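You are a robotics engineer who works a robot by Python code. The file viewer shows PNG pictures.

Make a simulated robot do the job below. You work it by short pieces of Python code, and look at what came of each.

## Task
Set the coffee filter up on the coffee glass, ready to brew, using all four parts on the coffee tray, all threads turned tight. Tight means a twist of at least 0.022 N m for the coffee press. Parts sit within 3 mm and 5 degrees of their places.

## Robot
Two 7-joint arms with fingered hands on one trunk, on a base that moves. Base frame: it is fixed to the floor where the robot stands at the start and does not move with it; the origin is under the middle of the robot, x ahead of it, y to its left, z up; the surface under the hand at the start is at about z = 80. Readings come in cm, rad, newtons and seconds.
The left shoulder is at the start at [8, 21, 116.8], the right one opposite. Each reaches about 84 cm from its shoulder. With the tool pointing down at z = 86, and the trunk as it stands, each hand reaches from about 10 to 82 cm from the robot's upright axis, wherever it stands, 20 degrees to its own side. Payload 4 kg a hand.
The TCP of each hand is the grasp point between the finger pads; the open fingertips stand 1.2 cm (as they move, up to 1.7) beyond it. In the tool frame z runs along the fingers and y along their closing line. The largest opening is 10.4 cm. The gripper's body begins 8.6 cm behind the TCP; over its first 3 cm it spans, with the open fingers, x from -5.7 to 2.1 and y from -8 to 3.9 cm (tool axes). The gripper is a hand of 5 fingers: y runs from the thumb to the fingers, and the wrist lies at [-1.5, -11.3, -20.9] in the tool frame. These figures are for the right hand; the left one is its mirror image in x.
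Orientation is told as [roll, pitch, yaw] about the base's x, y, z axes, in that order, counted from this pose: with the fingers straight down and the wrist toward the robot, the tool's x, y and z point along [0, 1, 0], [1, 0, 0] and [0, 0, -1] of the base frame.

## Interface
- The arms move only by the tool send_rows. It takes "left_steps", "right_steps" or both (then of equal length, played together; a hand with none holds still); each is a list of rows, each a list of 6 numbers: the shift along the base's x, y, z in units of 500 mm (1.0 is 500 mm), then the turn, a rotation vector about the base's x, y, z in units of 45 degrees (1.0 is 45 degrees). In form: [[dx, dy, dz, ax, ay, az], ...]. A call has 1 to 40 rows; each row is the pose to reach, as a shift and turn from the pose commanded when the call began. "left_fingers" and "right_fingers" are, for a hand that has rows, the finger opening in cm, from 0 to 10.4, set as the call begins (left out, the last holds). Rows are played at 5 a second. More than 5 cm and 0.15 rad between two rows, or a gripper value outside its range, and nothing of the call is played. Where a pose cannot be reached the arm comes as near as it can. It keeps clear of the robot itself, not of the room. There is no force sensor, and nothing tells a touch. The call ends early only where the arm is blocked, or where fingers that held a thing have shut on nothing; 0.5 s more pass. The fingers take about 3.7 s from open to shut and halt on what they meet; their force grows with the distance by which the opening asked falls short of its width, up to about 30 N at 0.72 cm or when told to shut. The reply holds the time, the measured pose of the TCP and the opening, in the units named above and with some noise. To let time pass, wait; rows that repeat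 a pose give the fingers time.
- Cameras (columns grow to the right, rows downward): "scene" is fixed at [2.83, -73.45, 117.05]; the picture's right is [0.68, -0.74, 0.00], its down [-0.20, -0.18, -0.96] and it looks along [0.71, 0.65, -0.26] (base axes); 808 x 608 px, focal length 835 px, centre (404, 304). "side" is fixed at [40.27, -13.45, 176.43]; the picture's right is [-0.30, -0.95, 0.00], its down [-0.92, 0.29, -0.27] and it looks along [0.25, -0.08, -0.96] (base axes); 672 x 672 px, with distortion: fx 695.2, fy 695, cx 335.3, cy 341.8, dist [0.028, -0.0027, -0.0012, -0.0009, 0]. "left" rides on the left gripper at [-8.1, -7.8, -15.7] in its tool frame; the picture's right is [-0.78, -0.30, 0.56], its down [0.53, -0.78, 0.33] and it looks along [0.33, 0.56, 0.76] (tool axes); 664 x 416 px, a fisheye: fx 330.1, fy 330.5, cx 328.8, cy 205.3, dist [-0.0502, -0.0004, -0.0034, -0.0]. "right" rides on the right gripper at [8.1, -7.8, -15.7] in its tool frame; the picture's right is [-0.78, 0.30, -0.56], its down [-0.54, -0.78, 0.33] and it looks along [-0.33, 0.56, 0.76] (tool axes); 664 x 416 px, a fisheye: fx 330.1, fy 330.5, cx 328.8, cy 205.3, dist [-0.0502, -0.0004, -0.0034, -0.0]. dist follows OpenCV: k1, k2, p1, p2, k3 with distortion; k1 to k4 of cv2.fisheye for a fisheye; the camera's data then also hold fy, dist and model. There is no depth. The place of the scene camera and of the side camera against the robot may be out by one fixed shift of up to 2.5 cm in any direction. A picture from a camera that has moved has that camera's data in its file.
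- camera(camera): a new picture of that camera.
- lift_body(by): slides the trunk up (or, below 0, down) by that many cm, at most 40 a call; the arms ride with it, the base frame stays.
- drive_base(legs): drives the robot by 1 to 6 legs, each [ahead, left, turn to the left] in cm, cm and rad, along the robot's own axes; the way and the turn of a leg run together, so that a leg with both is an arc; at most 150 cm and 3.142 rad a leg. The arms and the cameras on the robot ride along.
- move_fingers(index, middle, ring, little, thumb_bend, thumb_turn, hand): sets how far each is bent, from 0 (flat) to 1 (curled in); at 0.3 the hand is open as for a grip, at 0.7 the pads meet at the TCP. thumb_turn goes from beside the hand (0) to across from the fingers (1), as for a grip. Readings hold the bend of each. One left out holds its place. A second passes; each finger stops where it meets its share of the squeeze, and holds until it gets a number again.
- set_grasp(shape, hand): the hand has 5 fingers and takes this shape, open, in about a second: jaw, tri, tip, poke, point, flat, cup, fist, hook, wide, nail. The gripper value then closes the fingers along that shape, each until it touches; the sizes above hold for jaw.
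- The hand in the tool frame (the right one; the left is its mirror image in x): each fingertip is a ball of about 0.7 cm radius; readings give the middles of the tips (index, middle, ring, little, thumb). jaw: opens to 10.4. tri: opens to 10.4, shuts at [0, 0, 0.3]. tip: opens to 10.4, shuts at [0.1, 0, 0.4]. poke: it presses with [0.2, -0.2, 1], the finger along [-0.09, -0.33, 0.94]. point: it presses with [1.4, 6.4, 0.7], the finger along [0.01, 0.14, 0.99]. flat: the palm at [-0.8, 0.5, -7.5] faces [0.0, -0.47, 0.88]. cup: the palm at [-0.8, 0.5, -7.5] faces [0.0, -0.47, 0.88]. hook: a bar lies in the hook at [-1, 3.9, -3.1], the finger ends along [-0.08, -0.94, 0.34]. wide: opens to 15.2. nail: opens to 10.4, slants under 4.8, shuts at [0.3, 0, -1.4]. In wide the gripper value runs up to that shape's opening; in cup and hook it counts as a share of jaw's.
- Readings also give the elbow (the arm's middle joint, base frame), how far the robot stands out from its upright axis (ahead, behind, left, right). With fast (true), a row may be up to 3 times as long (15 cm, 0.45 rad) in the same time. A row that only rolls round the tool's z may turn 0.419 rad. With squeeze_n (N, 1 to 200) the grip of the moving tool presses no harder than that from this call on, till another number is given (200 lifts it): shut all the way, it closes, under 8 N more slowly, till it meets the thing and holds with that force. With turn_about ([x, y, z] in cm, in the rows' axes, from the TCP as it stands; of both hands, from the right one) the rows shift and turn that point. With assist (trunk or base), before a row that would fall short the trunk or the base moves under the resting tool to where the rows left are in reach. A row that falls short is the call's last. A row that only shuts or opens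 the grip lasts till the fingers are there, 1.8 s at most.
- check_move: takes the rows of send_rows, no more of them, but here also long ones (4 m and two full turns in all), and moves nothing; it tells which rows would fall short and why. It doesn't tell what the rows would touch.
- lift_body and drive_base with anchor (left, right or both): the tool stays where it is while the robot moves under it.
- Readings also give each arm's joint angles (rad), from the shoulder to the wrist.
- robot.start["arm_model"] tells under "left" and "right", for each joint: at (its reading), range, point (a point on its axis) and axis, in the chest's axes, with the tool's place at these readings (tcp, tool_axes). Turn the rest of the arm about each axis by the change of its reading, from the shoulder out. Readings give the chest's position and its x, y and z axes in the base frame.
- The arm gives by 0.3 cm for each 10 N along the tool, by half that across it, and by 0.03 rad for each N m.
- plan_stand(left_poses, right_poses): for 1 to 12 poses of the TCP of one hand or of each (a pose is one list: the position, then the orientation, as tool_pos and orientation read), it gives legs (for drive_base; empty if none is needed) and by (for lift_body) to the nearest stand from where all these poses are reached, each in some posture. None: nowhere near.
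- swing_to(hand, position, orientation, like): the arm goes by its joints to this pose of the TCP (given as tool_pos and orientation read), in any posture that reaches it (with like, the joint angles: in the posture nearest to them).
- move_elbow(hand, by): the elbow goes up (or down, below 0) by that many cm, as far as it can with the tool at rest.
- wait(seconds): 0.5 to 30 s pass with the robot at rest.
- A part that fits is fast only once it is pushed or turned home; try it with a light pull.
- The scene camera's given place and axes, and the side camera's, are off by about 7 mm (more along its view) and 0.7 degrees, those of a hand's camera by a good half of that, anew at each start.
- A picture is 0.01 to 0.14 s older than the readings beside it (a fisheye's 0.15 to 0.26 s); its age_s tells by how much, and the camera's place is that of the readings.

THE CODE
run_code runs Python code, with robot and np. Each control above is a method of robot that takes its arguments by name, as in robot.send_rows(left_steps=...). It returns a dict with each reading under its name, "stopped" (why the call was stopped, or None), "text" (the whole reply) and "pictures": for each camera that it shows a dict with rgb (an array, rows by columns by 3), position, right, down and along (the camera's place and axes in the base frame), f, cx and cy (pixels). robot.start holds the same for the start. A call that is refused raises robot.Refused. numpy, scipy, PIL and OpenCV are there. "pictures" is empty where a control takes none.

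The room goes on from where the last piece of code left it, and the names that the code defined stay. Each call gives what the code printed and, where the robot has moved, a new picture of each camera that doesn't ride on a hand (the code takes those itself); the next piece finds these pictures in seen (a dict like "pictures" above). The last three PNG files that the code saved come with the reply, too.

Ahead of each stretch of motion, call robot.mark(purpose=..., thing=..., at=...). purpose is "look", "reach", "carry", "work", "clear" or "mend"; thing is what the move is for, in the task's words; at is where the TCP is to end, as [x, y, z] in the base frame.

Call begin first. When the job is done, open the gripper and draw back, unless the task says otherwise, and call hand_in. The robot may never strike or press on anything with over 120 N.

Request:
begin()

```text
The code runs in /workdir/runs/start0.
time_s: 0.0
left_tool_pos: [60.91, 9.15, 105.06]
left_orientation: [0.002, 0.0, 0.0]
left_finger_gap: 10.37
left_shape: jaw
left_bend: [0.3, 0.3, 0.3, 0.3, 0.3, 0.97]
left_fingertips: [[-0.61, 5.85, 0.32], [1.07, 5.95, 0.4], [2.72, 6.02, 0.02], [4.23, 5.71, -1.92], [0.06, -5.95, 0.2]]
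left_joint angles: [-0.19, 1.096, -0.082, 1.389, -0.08, -1.852, 0.204]
left_elbow: [33.31, 16.41, 101.24]
right_tool_pos: [42.44, -43.9, 102.52]
right_orientation: [0.001, 0.002, 0.0]
right_finger_gap: 10.41
right_shape: jaw
right_bend: [0.3, 0.3, 0.3, 0.3, 0.3, 0.97]
right_fingertips: [[0.66, 5.75, 0.28], [-1.21, 5.95, 0.41], [-2.72, 5.91, -0.02], [-4.33, 5.65, -1.84], [-0.06, -5.88, 0.17]]
right_joint angles: [1.087, 0.909, -0.342, 1.801, 0.801, -1.991, -0.208]
right_elbow: [17.7, -41.23, 96.7]
trunk travel left (down, up): [-54.3, 29.7]
robot x, y, heading: [-0.04, -0.07, 0.0]
stands out: [68.6, 27.0, 28.4, 50.2]
chest position: [0.26, -0.18, 116.78]
chest axes: [[1.0, 0.0, -0.0027], [0.0, 1.0, 0.0012], [0.0027, -0.0012, 1.0]]
at 0 s; pictures: scene, side
```

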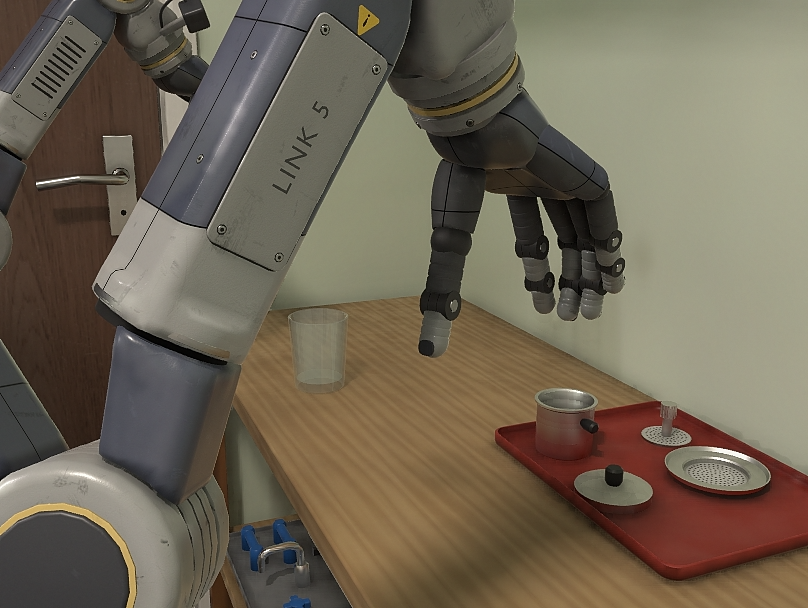

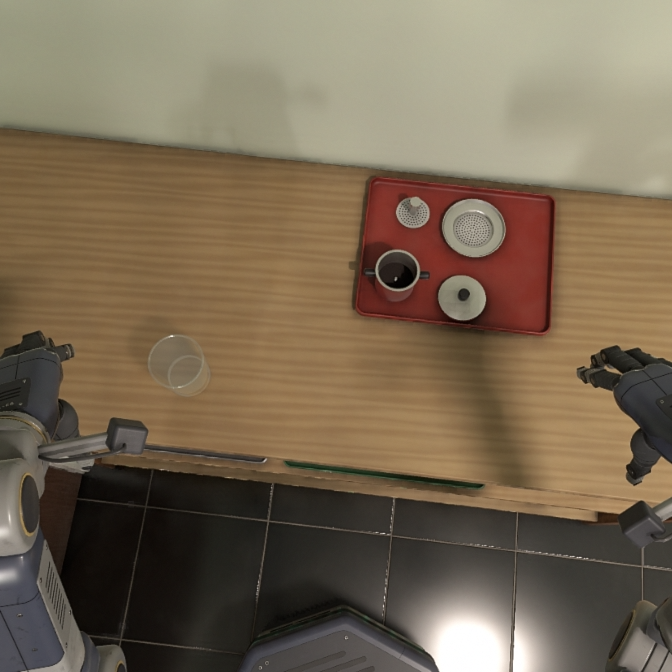

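```python
from PIL import Image
import cv2, json
print(robot.start.keys())
for k,v in robot.start.items():
    if k not in('pictures','text'): print(k,v)
P=robot.start['pictures']
for k,v in P.items():
    print(k,{a:(b if a!='rgb' else b.shape) for a,b in v.items()})
def crop(img,box,s,name):
    im=Image.fromarray(img).crop(box)
    im=im.resize((int(im.width*s),int(im.height*s)),Image.LANCZOS); im.save(name)
crop(P['scene']['rgb'],(480,360,808,600),4,'a.png')
crop(P['side']['rgb'],(340,160,570,350),5,'b.png')
```

```text
dict_keys(['stopped', 'text', 'time_s', 'left_tool_pos', 'left_orientation', 'left_finger_gap', 'left_shape', 'left_bend', 'left_fingertips', 'left_joint angles', 'left_elbow', 'right_tool_pos', 'right_orientation', 'right_finger_gap', 'right_shape', 'right_bend', 'right_fingertips', 'right_joint angles', 'right_elbow', 'trunk travel left (down, up)', 'robot x, y, heading', 'stands out', 'chest position', 'chest axes', 'pictures', 'arm_model'])
stopped None
time_s 0.0
left_tool_pos [60.91, 9.15, 105.06]
left_orientation [0.002, 0.0, 0.0]
left_finger_gap 10.37
left_shape jaw
left_bend [0.3, 0.3, 0.3, 0.3, 0.3, 0.97]
left_fingertips [[-0.61, 5.85, 0.32], [1.07, 5.95, 0.4], [2.72, 6.02, 0.02], [4.23, 5.71, -1.92], [0.06, -5.95, 0.2]]
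left_joint angles [-0.19, 1.096, -0.082, 1.389, -0.08, -1.852, 0.204]
left_elbow [33.31, 16.41, 101.24]
right_tool_pos [42.44, -43.9, 102.52]
right_orientation [0.001, 0.002, 0.0]
right_finger_gap 10.41
right_shape jaw
right_bend [0.3, 0.3, 0.3, 0.3, 0.3, 0.97]
right_fingertips [[0.66, 5.75, 0.28], [-1.21, 5.95, 0.41], [-2.72, 5.91, -0.02], [-4.33, 5.65, -1.84], [-0.06, -5.88, 0.17]]
right_joint angles [1.087, 0.909, -0.342, 1.801, 0.801, -1.991, -0.208]
right_elbow [17.7, -41.23, 96.7]
trunk travel left (down, up) [-54.3, 29.7]
robot x, y, heading [-0.04, -0.07, 0.0]
stands out [68.6, 27.0, 28.4, 50.2]
chest position [0.26, -0.18, 116.78]
chest axes [[1.0, 0.0, -0.0027], [0.0, 1.0, 0.0012], [0.0027, -0.0012, 1.0]]
arm_model {'left': {'at': [-0.18937, 1.09554, -0.08203, 1.38858, -0.08029, -1.85179, 0.20333], 'range': [[-1.8675, 1.8675], [-1.15192, 2.16421], [-2.56563, 2.56563], [0.03491, 2.56563], [-2.86234, 2.86234], [-2.00713, 2.00713], [-3.00197, 3.00197]], 'point': [[7.66, 21.15, 7.01], [7.68, 21.14, 0.01], [15.55, 19.63, -4.09], [33.06, 16.43, -15.42], [37.07, 14.85, -6.61], [48.93, 10.91, 9.51], [53.17, 10.9, 3.94]], 'axis': [[-0.0027, 0.0012, 1.0], [-0.1883, -0.9821, 0.0007], [-0.8745, 0.168, 0.4549], [-0.2243, -0.9718, -0.0724], [-0.5813, 0.193, -0.7905], [-0.1609, -0.9795, -0.1209], [-0.6052, 0.0011, 0.7961]], 'slides': [False, False, False, False, False, False, False], 'tcp': [60.37, 9.38, -11.36], 'tool_axes': [[0.0001, 1.0, -0.0013], [1.0, -0.0001, 0.0042], [0.0042, -0.0013, -1.0]]}, 'right': {'at': [1.08699, 0.90879, -0.34139, 1.80153, 0.80111, -1.99177, -0.20752], 'range': [[-1.8675, 1.8675], [-1.15192, 2.16421], [-2.56563, 2.56563], [0.03491, 2.56563], [-2.86234, 2.86234], [-2.00713, 2.00713], [-3.00197, 3.00197]], 'point': [[7.66, -20.85, 7.06], [7.68, -20.86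, 0.06], [11.0, -27.15, -5.46], [17.61, -41.12, -19.82], [21.1, -41.39, -10.66], [30.57, -45.2, 7.0], [34.81, -45.21, 1.42]], 'axis': [[0.0027, -0.0012, -1.0], [-0.8852, -0.4652, -0.0019], [0.3686, -0.699, -0.6128], [-0.7391, -0.6202, 0.2628], [0.4646, -0.1868, 0.8656], [-0.1641, -0.9787, -0.1232], [0.6044, -0.001, -0.7967]], 'slides': [False, False, False, False, False, False, False], 'tcp': [41.99, -43.73, -13.89], 'tool_axes': [[-0.0001, 1.0, -0.0014], [1.0, 0.0001, 0.0032], [0.0032, -0.0014, -1.0]]}}
scene {'position': array([  2.83, -73.45, 117.05]), 'right': array([ 0.6752, -0.7376,  0.    ]), 'down': array([-0.195 , -0.1785, -0.9644]), 'along': array([ 0.7113,  0.6512, -0.2644]), 'f': 835.2, 'cx': 404.0, 'cy': 304.0, 'age_s': 0.078, 'rgb': (608, 808, 3)}
right {'position': array([ 34.8 , -35.86, 118.41]), 'right': array([ 0.297 , -0.776 ,  0.5564]), 'down': array([-0.7776, -0.5347, -0.3309]), 'along': array([ 0.5543, -0.3344, -0.7622]), 'f': 330.1, 'cx': 328.8, 'cy': 205.3, 'fy': 330.5, 'dist': array([-0.0502, -0.0004, -0.0034, -0.    ]), 'model': 'fisheye', 'age_s': 0.207, 'rgb': (416, 664, 3)}
left {'position': array([ 53.15,   1.05, 120.89]), 'right': array([-0.2977, -0.7756, -0.5565]), 'down': array([-0.7771,  0.5355, -0.3306]), 'along': array([ 0.5545,  0.3341, -0.7622]), 'f': 330.1, 'cx': 328.8, 'cy': 205.3, 'fy': 330.5, 'dist': array([-0.0502, -0.0004, -0.0034, -0.    ]), 'model': 'fisheye', 'age_s': 0.174, 'rgb': (416, 664, 3)}
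side {'position': array([ 40.27, -13.45, 176.43]), 'right': array([-0.2979, -0.9546,  0.    ]), 'down': array([-0.9203,  0.2872, -0.2656]), 'along': array([ 0.2535, -0.0791, -0.9641]), 'f': 695.2, 'cx': 335.3, 'cy': 341.8, 'fy': 695.0, 'dist': array([ 0.028 , -0.0027, -0.0012, -0.0009,  0.    ]), 'model': 'radial', 'age_s': 0.091, 'rgb': (672, 672, 3)}
at 0 s; pictures: a.png, b.png
```

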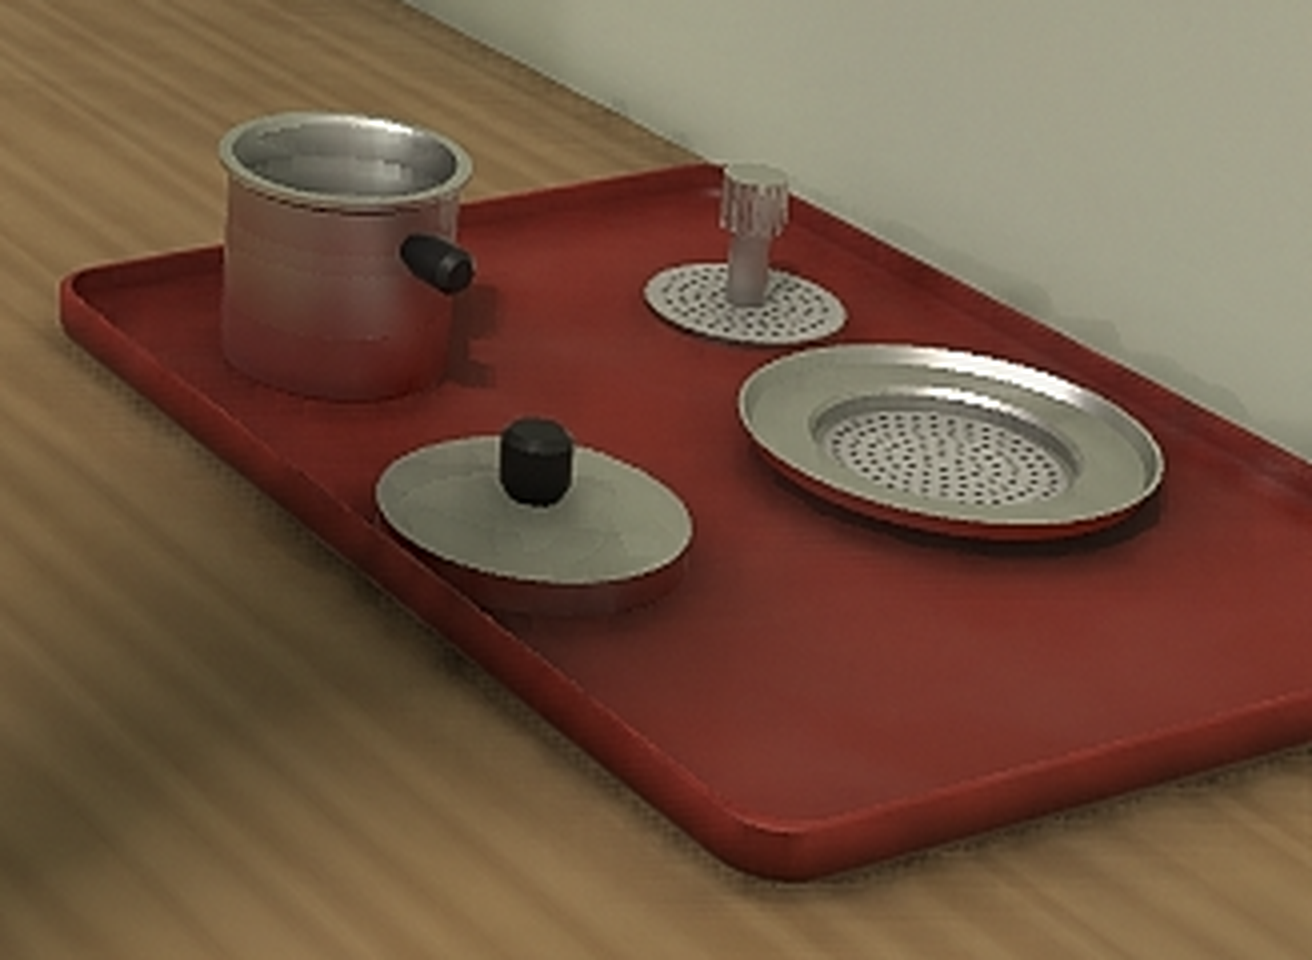

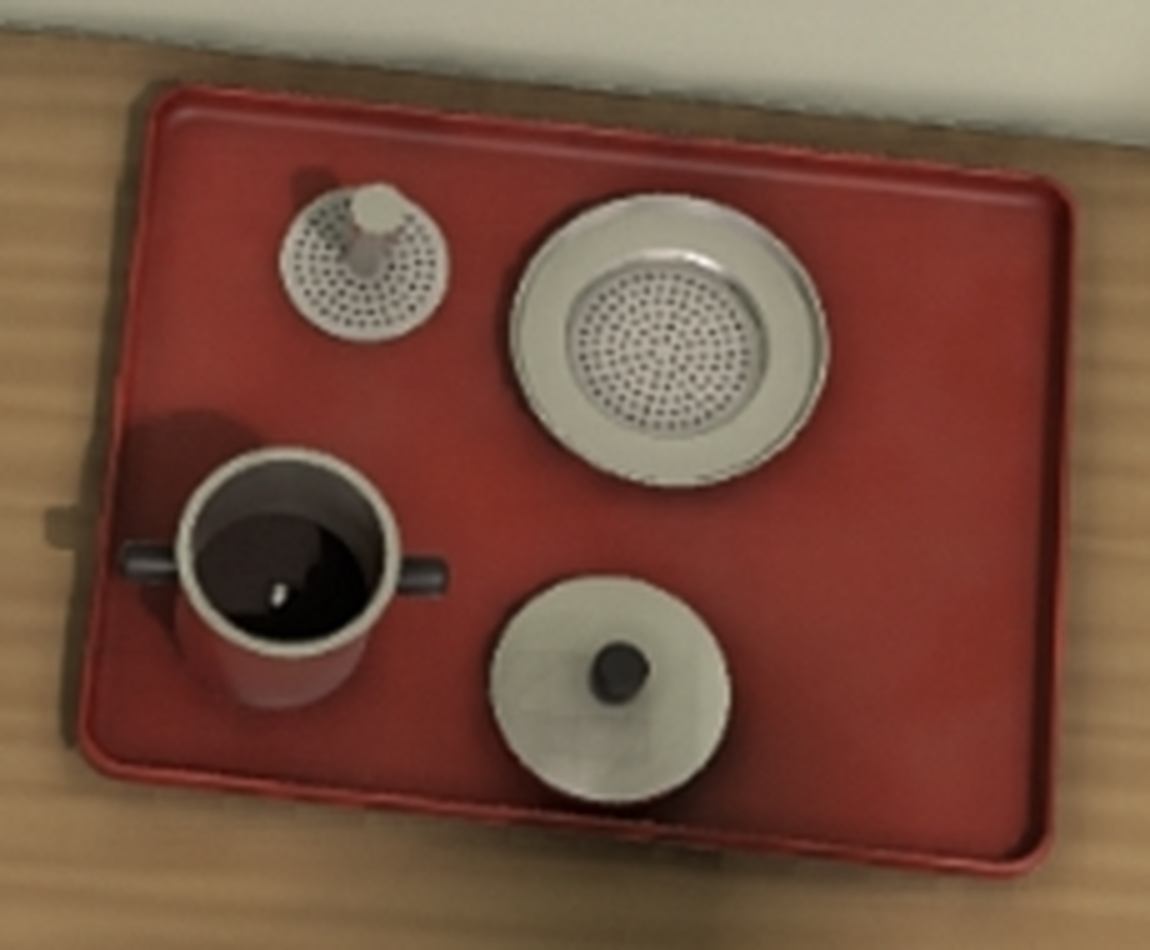

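```python
crop(P['right']['rgb'],(0,0,664,416),2,'a.png')
crop(P['left']['rgb'],(0,0,664,416),2,'b.png')
crop(P['scene']['rgb'],(260,280,400,410),6,'c.png')
```

```text
at 0 s; pictures: a.png, b.png, c.png
```

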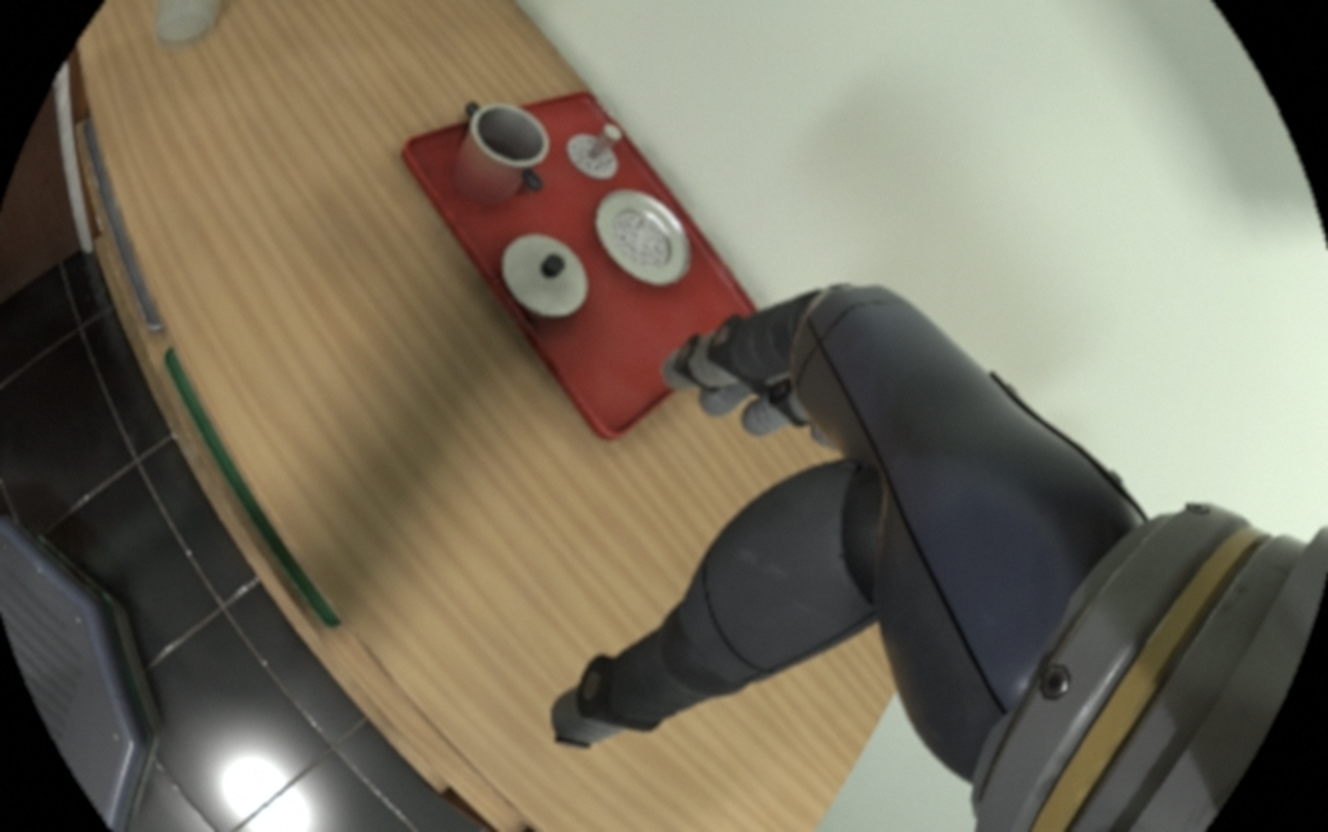

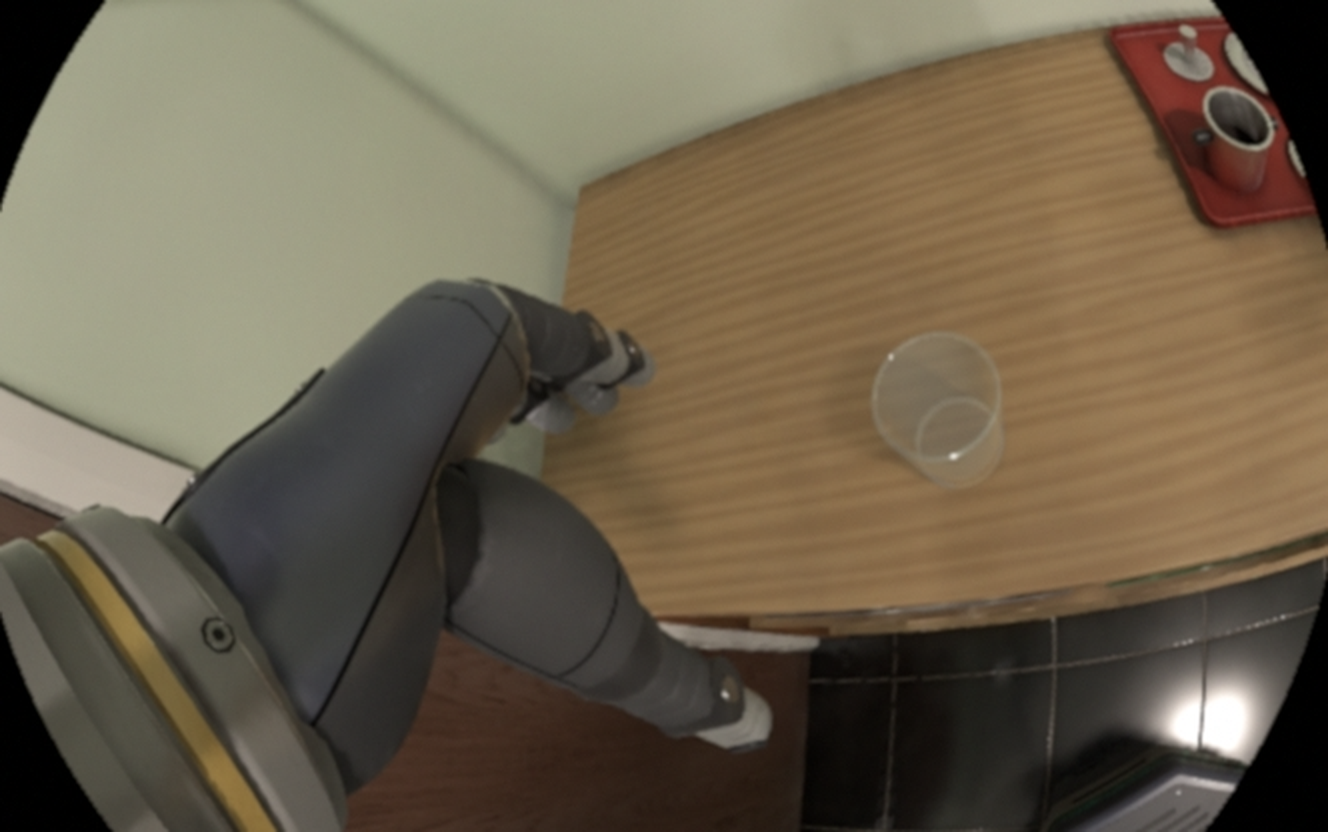

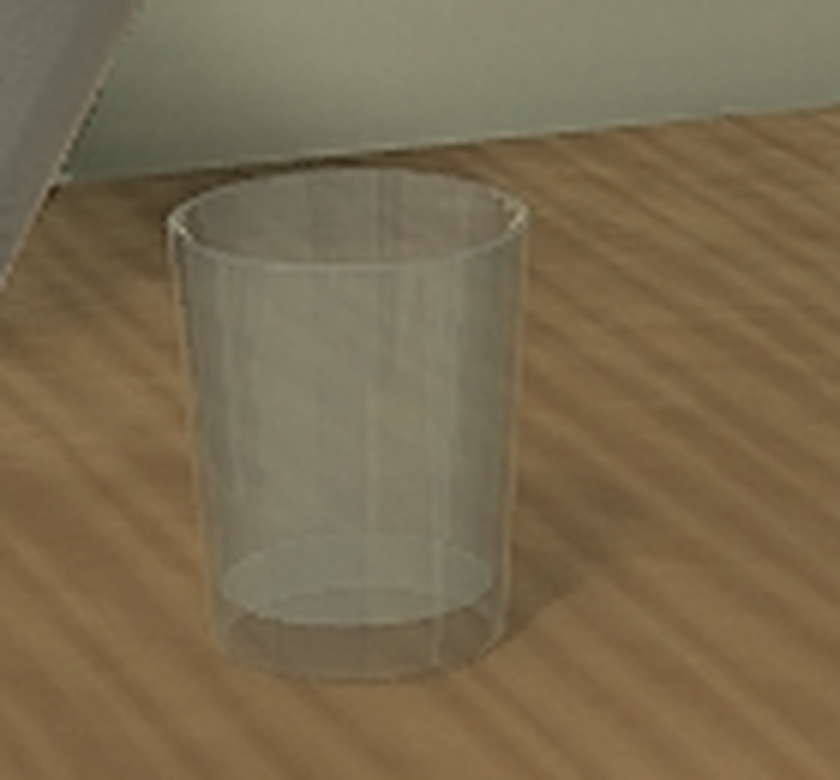

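```python
from scipy.spatial.transform import Rotation as Rot
from scipy.optimize import least_squares
from PIL import ImageDraw
def camR(c):
    M=np.array([c['right'],c['down'],c['along']],float)
    U,S,Vt=np.linalg.svd(M); return U@Vt
def proj(c,X):
    X=np.atleast_2d(np.array(X,float))
    Y=(X-np.array(c['position']))@camR(c).T
    fx=c['f']; fy=c.get('fy',fx); m=c.get('model')
    if m=='fisheye':
        r=np.hypot(Y[:,0],Y[:,1]); th=np.arctan2(r,Y[:,2]); k=c['dist']
        td=th*(1+k[0]*th**2+k[1]*th**4+k[2]*th**6+k[3]*th**8)
        s=td/np.maximum(r,1e-9); x=Y[:,0]*s; y=Y[:,1]*s
    else:
        x=Y[:,0]/Y[:,2]; y=Y[:,1]/Y[:,2]
        if m is not None:
            k1,k2,p1,p2,k3=c['dist']; r2=x*x+y*y; g=1+k1*r2+k2*r2**2+k3*r2**3
            x,y=x*g+2*p1*x*y+p2*(r2+2*x*x), y*g+p1*(r2+2*y*y)+2*p2*x*y
    return np.stack([fx*x+c['cx'],fy*y+c['cy']],1)
def ray(c,uv):
    uv=np.atleast_2d(np.array(uv,float)); fx=c['f']; fy=c.get('fy',fx)
    K=np.array([[fx,0,c['cx']],[0,fy,c['cy']],[0,0,1]]); m=c.get('model')
    if m=='fisheye': p=cv2.fisheye.undistortPoints(uv[:,None,:],K,np.array(c['dist']))[:,0]
    elif m is not None: p=cv2.undistortPoints(uv[:,None,:],K,np.array(c['dist']))[:,0]
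    else: p=(uv-[c['cx'],c['cy']])/[fx,fy]
    d=np.c_[p,np.ones(len(p))]@camR(c); return d/np.linalg.norm(d,axis=1,keepdims=True)
def onz(c,uv,z):
    d=ray(c,uv); p=np.array(c['position']); return p+d*((z-p[2])/d[:,2:3])
def tri(obs):
    A=np.zeros((3,3)); b=np.zeros(3)
    for c,uv in obs:
        d=ray(c,uv)[0]; M=np.eye(3)-np.outer(d,d); A+=M; b+=M@np.array(c['position'])
    X=np.linalg.solve(A,b); return X,[np.round(proj(c,X)[0]-uv,1) for c,uv in obs]
def snap(name,n=6):
    cs=[robot.camera(camera=name)['pictures'][name] for i in range(n)]
    c=dict(cs[-1]); c['rgbf']=np.mean([x['rgb'].astype(np.float32) for x in cs],0); c['rgb']=np.clip(c['rgbf']+.5,0,255).astype(np.uint8)
    for k in('position','right','down','along'): c[k]=np.mean([x[k] for x in cs],0)
    return c
r=robot.camera(camera='side'); print(r['text'])
S0={k:snap(k) for k in('scene','side','left','right')}
print(robot.camera(camera='side')['text'])
for k in S0: print(k,S0[k]['position'])
pts={'presstop':dict(scene=(480+756/4,360+175/4),side=(340+379/5,160+207/5),right=(612/2,132/2),left=(1187/2,32/2)),
'lidtop':dict(scene=(480+536/4,360+432/4),side=(340+620/5,160+668/5),right=(555/2,263/2)),
'chamtop':dict(scene=(480+346/4,360+158/4),side=(340+288/5,160+552/5),right=(510/2,135/2),left=(1239/2,118/2)),
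'glasstop':dict(scene=(260+348/6,280+217/6),side=(176,362),left=(937/2,396/2)),
'plate':dict(scene=(480+951/4,360+435/4),side=(340+670/5,160+340/5),right=(643/2,237/2))}
for n,o in pts.items():
    print(n,tri([(S0[k],np.array(v)-.5) for k,v in o.items()]))
crop(S0['scene']['rgb'],(520,375,700,470),7,'a.png')
crop(S0['side']['rgb'],(355,185,445,310),9,'b.png')
crop(S0['scene']['rgb'],(565,435,785,525),6,'c.png')
```

```text
taken
taken
scene [  2.83 -73.45 117.05]
side [ 40.27 -13.45 176.43]
left [ 53.15   1.05 120.89]
right [ 34.8  -35.86 118.41]
presstop (array([ 81.3908129 , -38.34663038,  84.01824686]), [array([-5.2, -1.2]), array([-1. ,  0.5]), array([3.7, 2.9]), array([-1.5, -0.4])])
lidtop (array([ 66.52622215, -40.42412574,  82.64854068]), [array([-4.3, -0. ]), array([-2.5, -0.4]), array([3.7, 2.2])])
chamtop (array([ 71.45589544, -32.04417196,  85.69532616]), [array([-5.1, -1. ]), array([-1. ,  0.5]), array([3.7, 2.6]), array([-1.2, -0.8])])
glasstop (array([67.11216077, -0.09980358, 88.93120429]), [array([-2. ,  0.6]), array([-0.5, -1.4]), array([ 1.2, -0.9])])
plate (array([ 76.45163049, -45.96340682,  80.75892965]), [array([-5.4,  0.3]), array([-2.5, -1.1]), array([3.5, 2.5])])
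at 0 s; pictures: a.png, b.png, c.png
```

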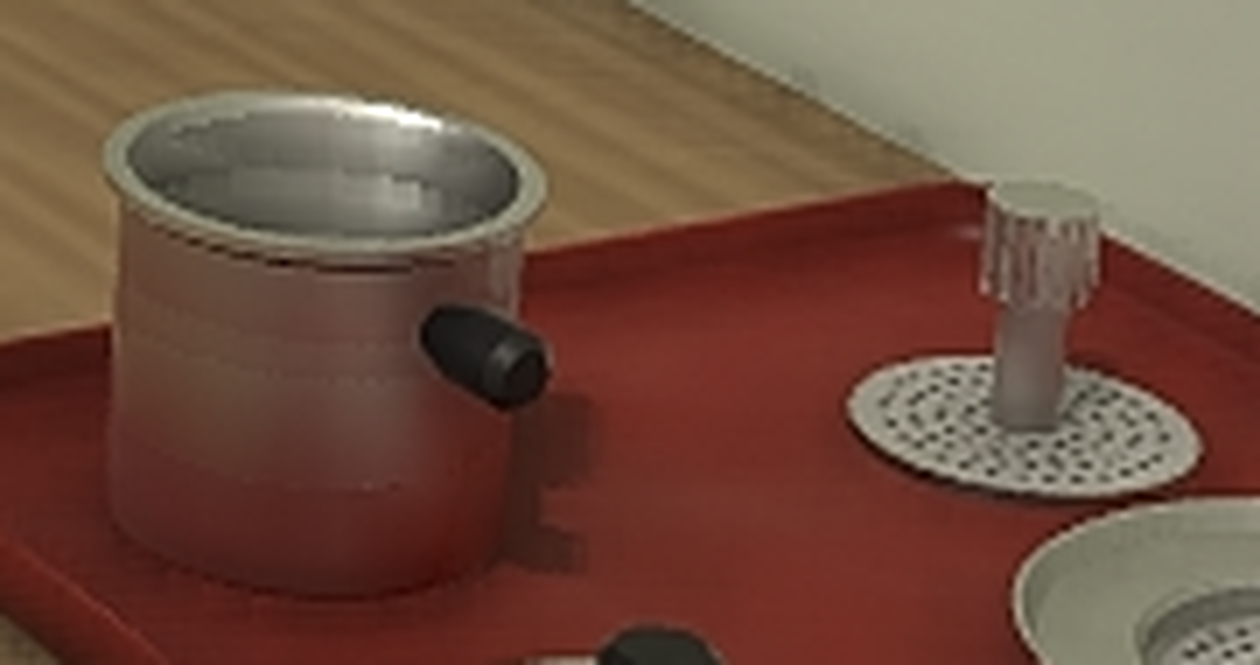

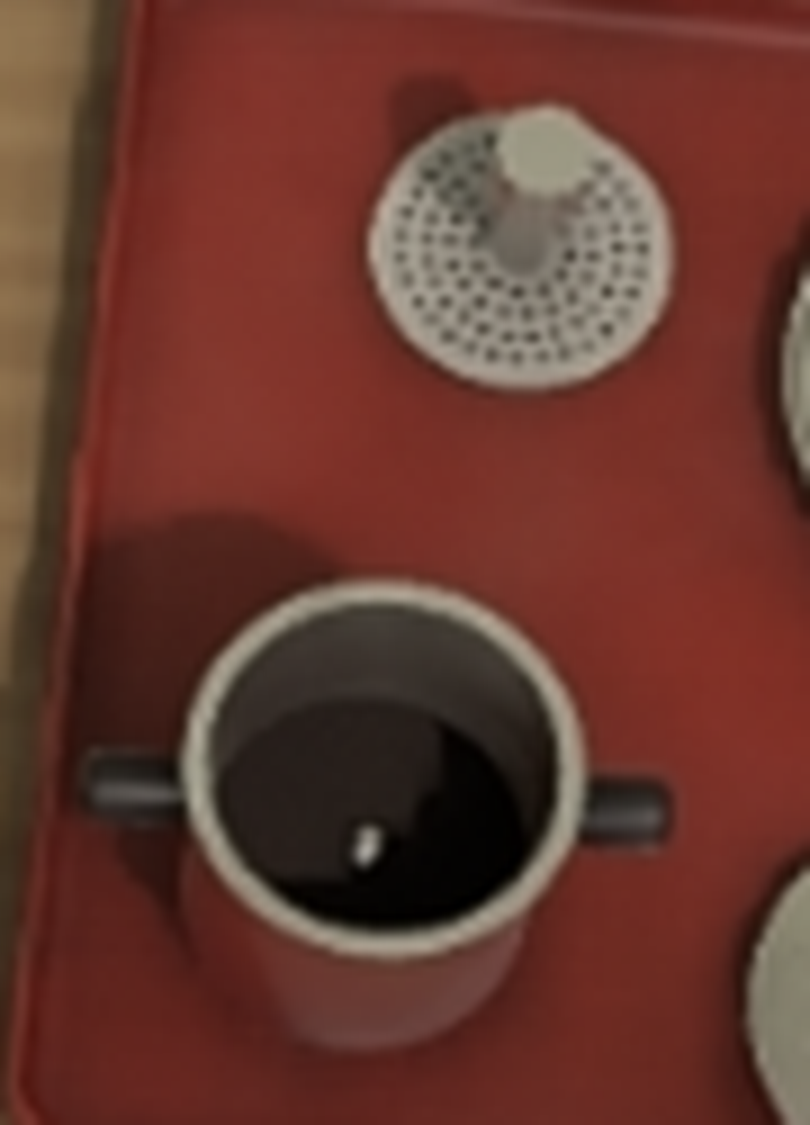

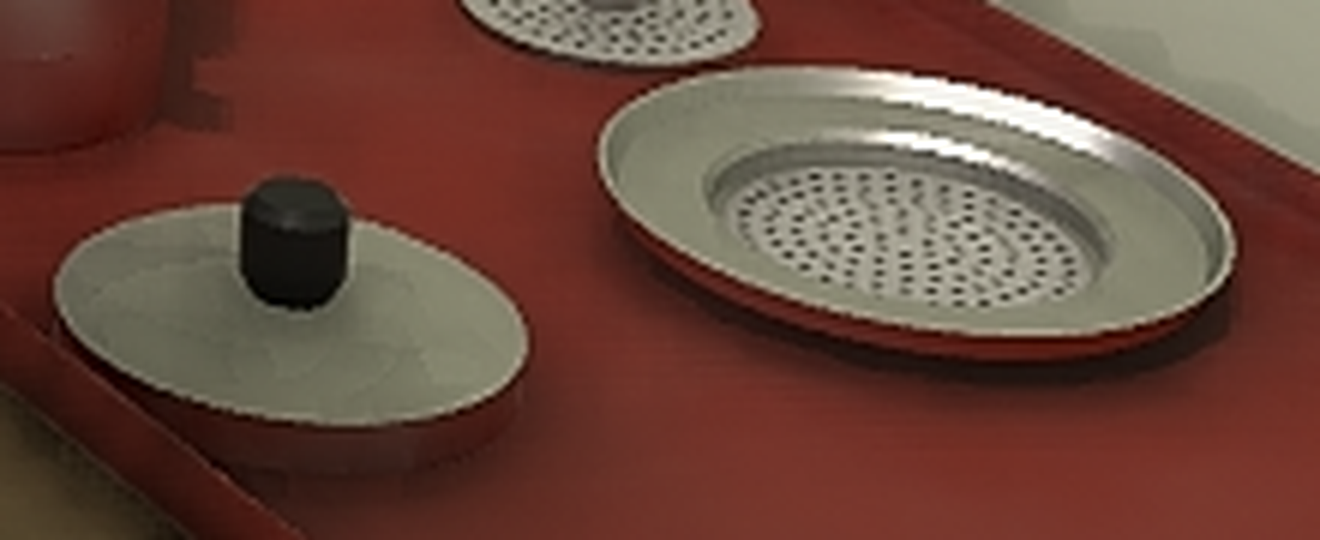

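```python
R0=np.array([[0,1,0],[1,0,0],[0,0,-1.]]).T
def toolR(o): return Rot.from_euler('xyz',o).as_matrix()@R0
def tips(r,h):
    return np.array(r[h+'_tool_pos'])+np.array(r[h+'_fingertips'])@toolR(r[h+'_orientation']).T
def view(c,box,s,name,curves=(),points=(),spheres=(),gamma=1.0,px=()):
    a=c['rgb']
    if gamma!=1: a=(255*(c.get('rgbf',a)/255.)**gamma).clip(0,255).astype(np.uint8)
    box=[int(b) for b in box]
    im=Image.fromarray(a).crop(box); im=im.resize((int(im.width*s),int(im.height*s)),Image.BICUBIC)
    d=ImageDraw.Draw(im); T=lambda uv:(np.atleast_2d(uv)+.5-box[:2])*s
    cols=['lime','cyan','yellow','magenta','orange','blue']
    for i,X in enumerate(curves):
        for u in T(proj(c,X)): d.ellipse([u[0]-.8,u[1]-.8,u[0]+.8,u[1]+.8],fill=cols[i%6])
    for X in points:
        u=T(proj(c,X))[0]; d.line([u[0]-5,u[1],u[0]+5,u[1]],fill='red'); d.line([u[0],u[1]-5,u[0],u[1]+5],fill='red')
    for u in px:
        u=T(u)[0]; d.ellipse([u[0]-1.5,u[1]-1.5,u[0]+1.5,u[1]+1.5],fill='blue')
    for X,r in spheres:
        for u in T(proj(c,sph(c,X,r))): d.ellipse([u[0]-.8,u[1]-.8,u[0]+.8,u[1]+.8],fill='lime')
    if name: im.save(name)
    return im
def sph(c,X,r,n=40):
    v=np.array(X)-c['position']; v=v/np.linalg.norm(v); a=np.cross(v,[0.01,0.02,1]); a/=np.linalg.norm(a); b=np.cross(v,a)
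    t=np.linspace(0,2*np.pi,n,endpoint=False); return X+r*(np.outer(np.cos(t),a)+np.outer(np.sin(t),b))
def circ(x,y,z,r,n=90):
    t=np.linspace(0,2*np.pi,n,endpoint=False); return np.c_[x+r*np.cos(t),y+r*np.sin(t),np.full(n,z)]
def hcat(ims,name):
    W=sum(i.width for i in ims); H=max(i.height for i in ims); o=Image.new('RGB',(W,H)); x=0
    for i in ims: o.paste(i,(x,0)); x+=i.width
    o.save(name)
st=robot.start
sp=[(t,.7) for h in('left','right') for t in tips(st,h)]
view(S0['scene'],(400,220,640,370),6,'a.png',spheres=sp)
hcat([view(S0['side'],(0,320,100,460),6,None,spheres=sp),view(S0['side'],(565,335,672,495),6,None,spheres=sp)],'b.png')
hcat([view(S0['left'],(240,140,400,390),4,None,spheres=sp),view(S0['right'],(265,140,425,390),4,None,spheres=sp)],'c.png')
print(r.keys())
```

```text
dict_keys(['stopped', 'text', 'taken', 'pictures'])
at 0 s; pictures: a.png, b.png, c.png
```

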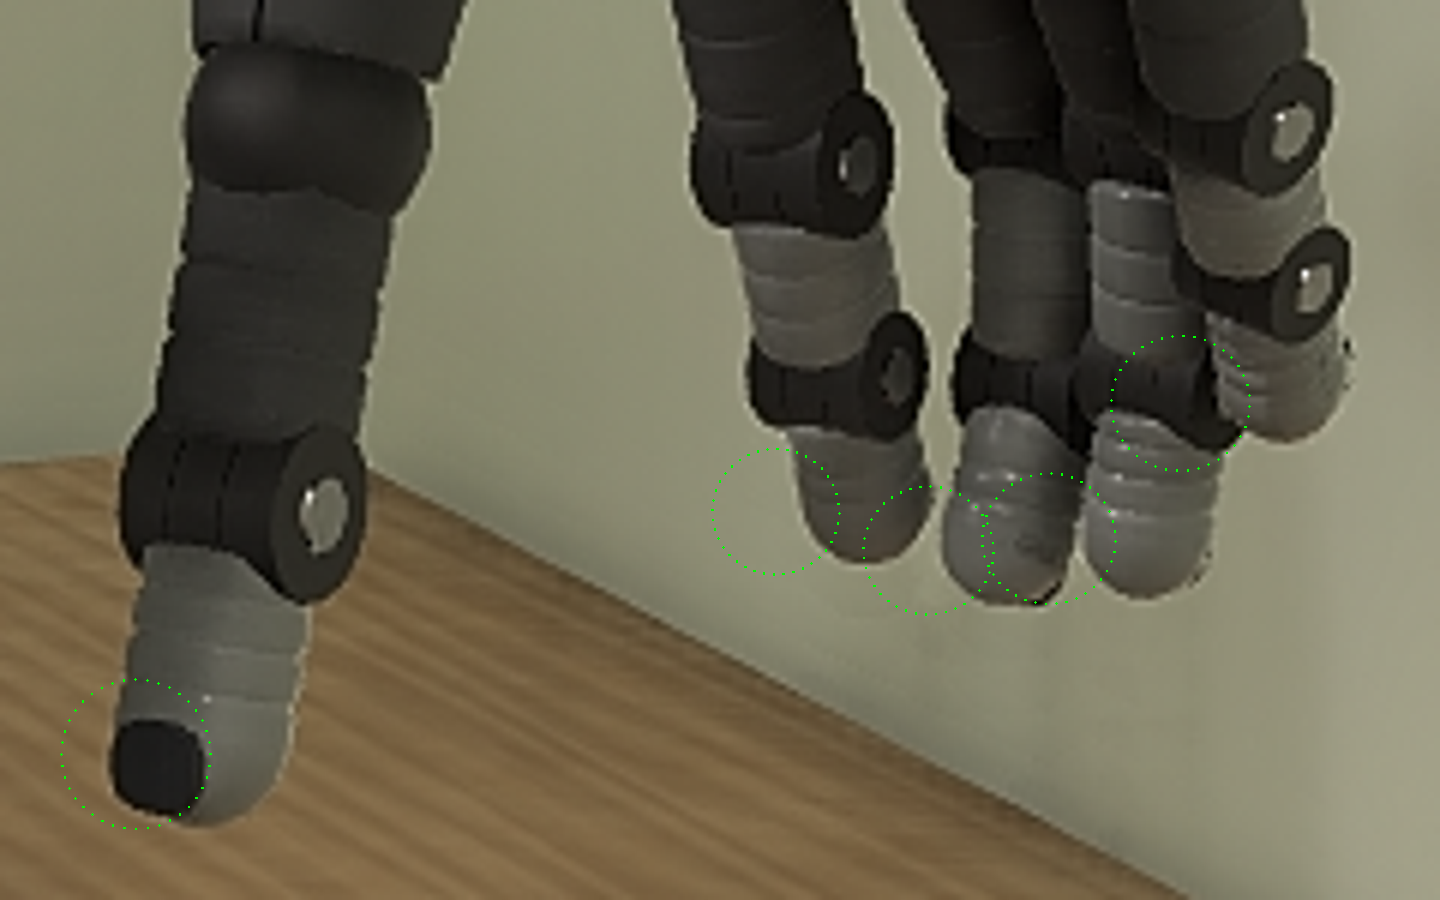

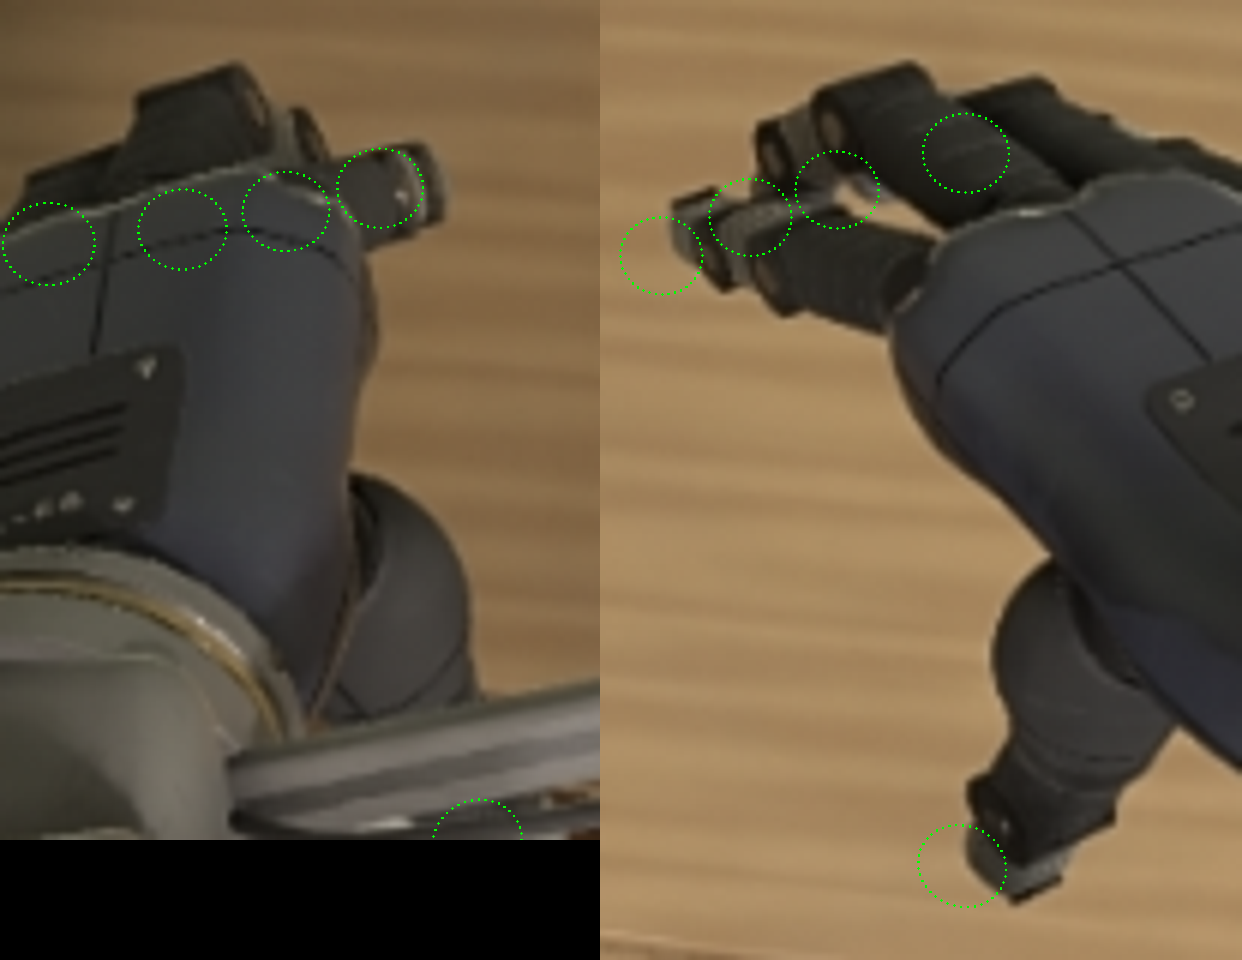

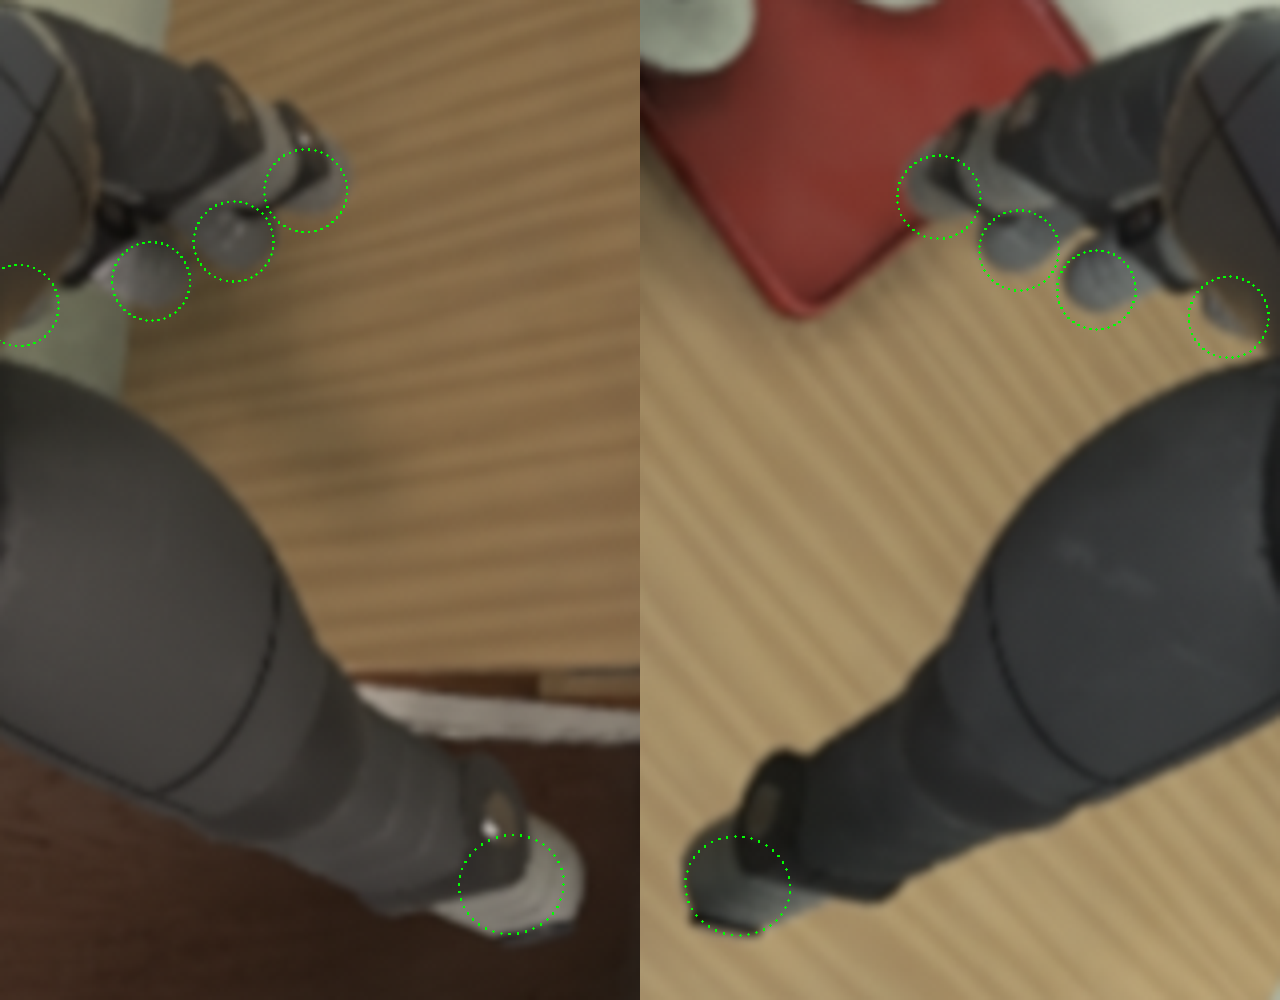

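```python
from scipy.ndimage import map_coordinates, gaussian_filter1d
def chan(c,ch):
    a=c['rgbf'] if 'rgbf' in c else c['rgb'].astype(float)
    return {'g':a[...,1],'b':a[...,2],'r':a[...,0],'l':a.mean(2),'br':a[...,2]-0.6*a[...,0]}[ch]
def edges(c,x,y,z,r,ch='g',sign=-1,w=2.5,n=72,it=3,ang=None,mode='edge',thr=3):
    im=chan(c,ch)
    for k in range(it):
        X=circ(x,y,z,r,n); t=np.arange(n)*360/n
        U=proj(c,X); Tn=np.roll(U,-1,0)-np.roll(U,1,0); N=np.c_[Tn[:,1],-Tn[:,0]]; N/=np.linalg.norm(N,axis=1,keepdims=True)
        if np.sum(N*(U-U.mean(0)))<0: N=-N
        ww=w if k==0 else min(w,1.5)
        s=np.arange(-ww-1,ww+1.01,.1); out=[]
        for u,nn,tt in zip(U,N,t):
            if ang is not None and not any(((tt-a)%360)<=((b-a)%360) for a,b in ang): continue
            p=u+np.outer(s,nn)
            if p.min()<1 or p[:,0].max()>im.shape[1]-2 or p[:,1].max()>im.shape[0]-2: continue
            v=map_coordinates(im,[p[:,1],p[:,0]],order=1)
            g=gaussian_filter1d(v,5,order=1)*10*sign if mode=='edge' else -gaussian_filter1d(v-v.mean(),6,order=2)*100
            g[:10]=-1e9; g[-10:]=-1e9; j=np.argmax(g)
            if g[j]>thr and 10<j<len(s)-11: out.append(p[j])
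        out=np.array(out); Q=onz(c,out,z)
        f=least_squares(lambda p:cdist(c,out,p[0],p[1],z,p[2]),[x,y,r],loss='cauchy',f_scale=.3); x,y,r=f.x
    keep=np.abs(f.fun)<.7
    return out[keep],np.array([x,y,z,r]),float(np.std(f.fun[keep]))
def cdist(c,uv,x,y,z,r):
    Q=onz(c,uv,z); a=np.arctan2(Q[:,1]-y,Q[:,0]-x)
    F=lambda a:proj(c,np.c_[x+r*np.cos(a),y+r*np.sin(a),np.full(len(a),z)])
    U=F(a); T=F(a+1e-3)-U; T/=np.linalg.norm(T,axis=1,keepdims=True); D=uv-U
    return D[:,0]*T[:,1]-D[:,1]*T[:,0]
init={'cham':(85.7,3.2,pts['chamtop']),'plate':(80.8,4.8,pts['plate']),
'lid':(81,3.5,dict(scene=(480+534/4,360+510/4),side=(340+610/5,160+689/5),right=(545/2,276/2))),
'disc':(80.2,2.55,dict(scene=(480+746/4,360+303/4),side=(340+365/5,160+263/5),right=(593/2,156/2),left=(1189/2,61/2))),
'glass':(88.9,3.7,pts['glasstop'])}
E0={}
for n,(z,r,o) in init.items():
    for k,uv in o.items():
        c=S0[k]; q=onz(c,np.array(uv)-.5,z)[0]
        if n=='glass': e=edges(c,q[0],q[1],z,r,ch='b',thr=2)
        else: e=edges(c,q[0],q[1],z,r,w=2)
        E0[n,k]=e; print(n,k,len(e[0]),e[1].round(2),round(e[2],2))
def showE(E,S,name,keys=None):
    ims=[]
    for (n,k),e in E.items():
        if keys and n not in keys: continue
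        U=proj(S[k],circ(*e[1])); m=U.mean(0); h=np.ptp(U,axis=0).max()/2+6
        ims.append(view(S[k],(m[0]-h,m[1]-h,m[0]+h,m[1]+h),int(330/(2*h)) or 1,None,px=e[0]))
    W=4; o=Image.new('RGB',(340*W,340*((len(ims)+W-1)//W)))
    for i,im in enumerate(ims): o.paste(im,(340*(i%W),340*(i//W)))
    o.save(name)
showE(E0,S0,'a.png',['cham','plate','lid']);showE(E0,S0,'b.png',['disc','glass'])
```

```text
cham scene 54 [ 71.64 -32.48  85.7    3.11] 0.17
cham side 72 [ 71.49 -32.22  85.7    3.11] 0.11
cham right 72 [ 71.62 -31.32  85.7    3.2 ] 0.19
cham left 72 [ 71.28 -32.2   85.7    3.2 ] 0.19
plate scene 72 [ 77.03 -46.15  80.8    4.78] 0.25
plate side 72 [ 76.2  -46.25  80.8    4.73] 0.16
plate right 69 [ 76.73 -45.31  80.8    4.81] 0.2
lid scene 68 [ 66.4  -40.96  81.     3.48] 0.21
lid side 72 [ 66.31 -40.73  81.     3.46] 0.12
lid right 72 [ 66.49 -39.83  81.     3.49] 0.11
disc scene 68 [ 81.93 -38.7   80.2    2.54] 0.15
disc side 70 [ 81.5  -38.54  80.2    2.53] 0.18
disc right 68 [ 81.85 -37.61  80.2    2.6 ] 0.15
disc left 67 [ 81.37 -38.96  80.2    2.62] 0.1
glass scene 61 [67.43 -0.11 88.9   3.66] 0.29
glass side 72 [67.01 -0.14 88.9   3.61] 0.14
glass left 70 [6.721e+01 8.000e-02 8.890e+01 3.640e+00] 0.16
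at 0 s; pictures: a.png, b.png
```

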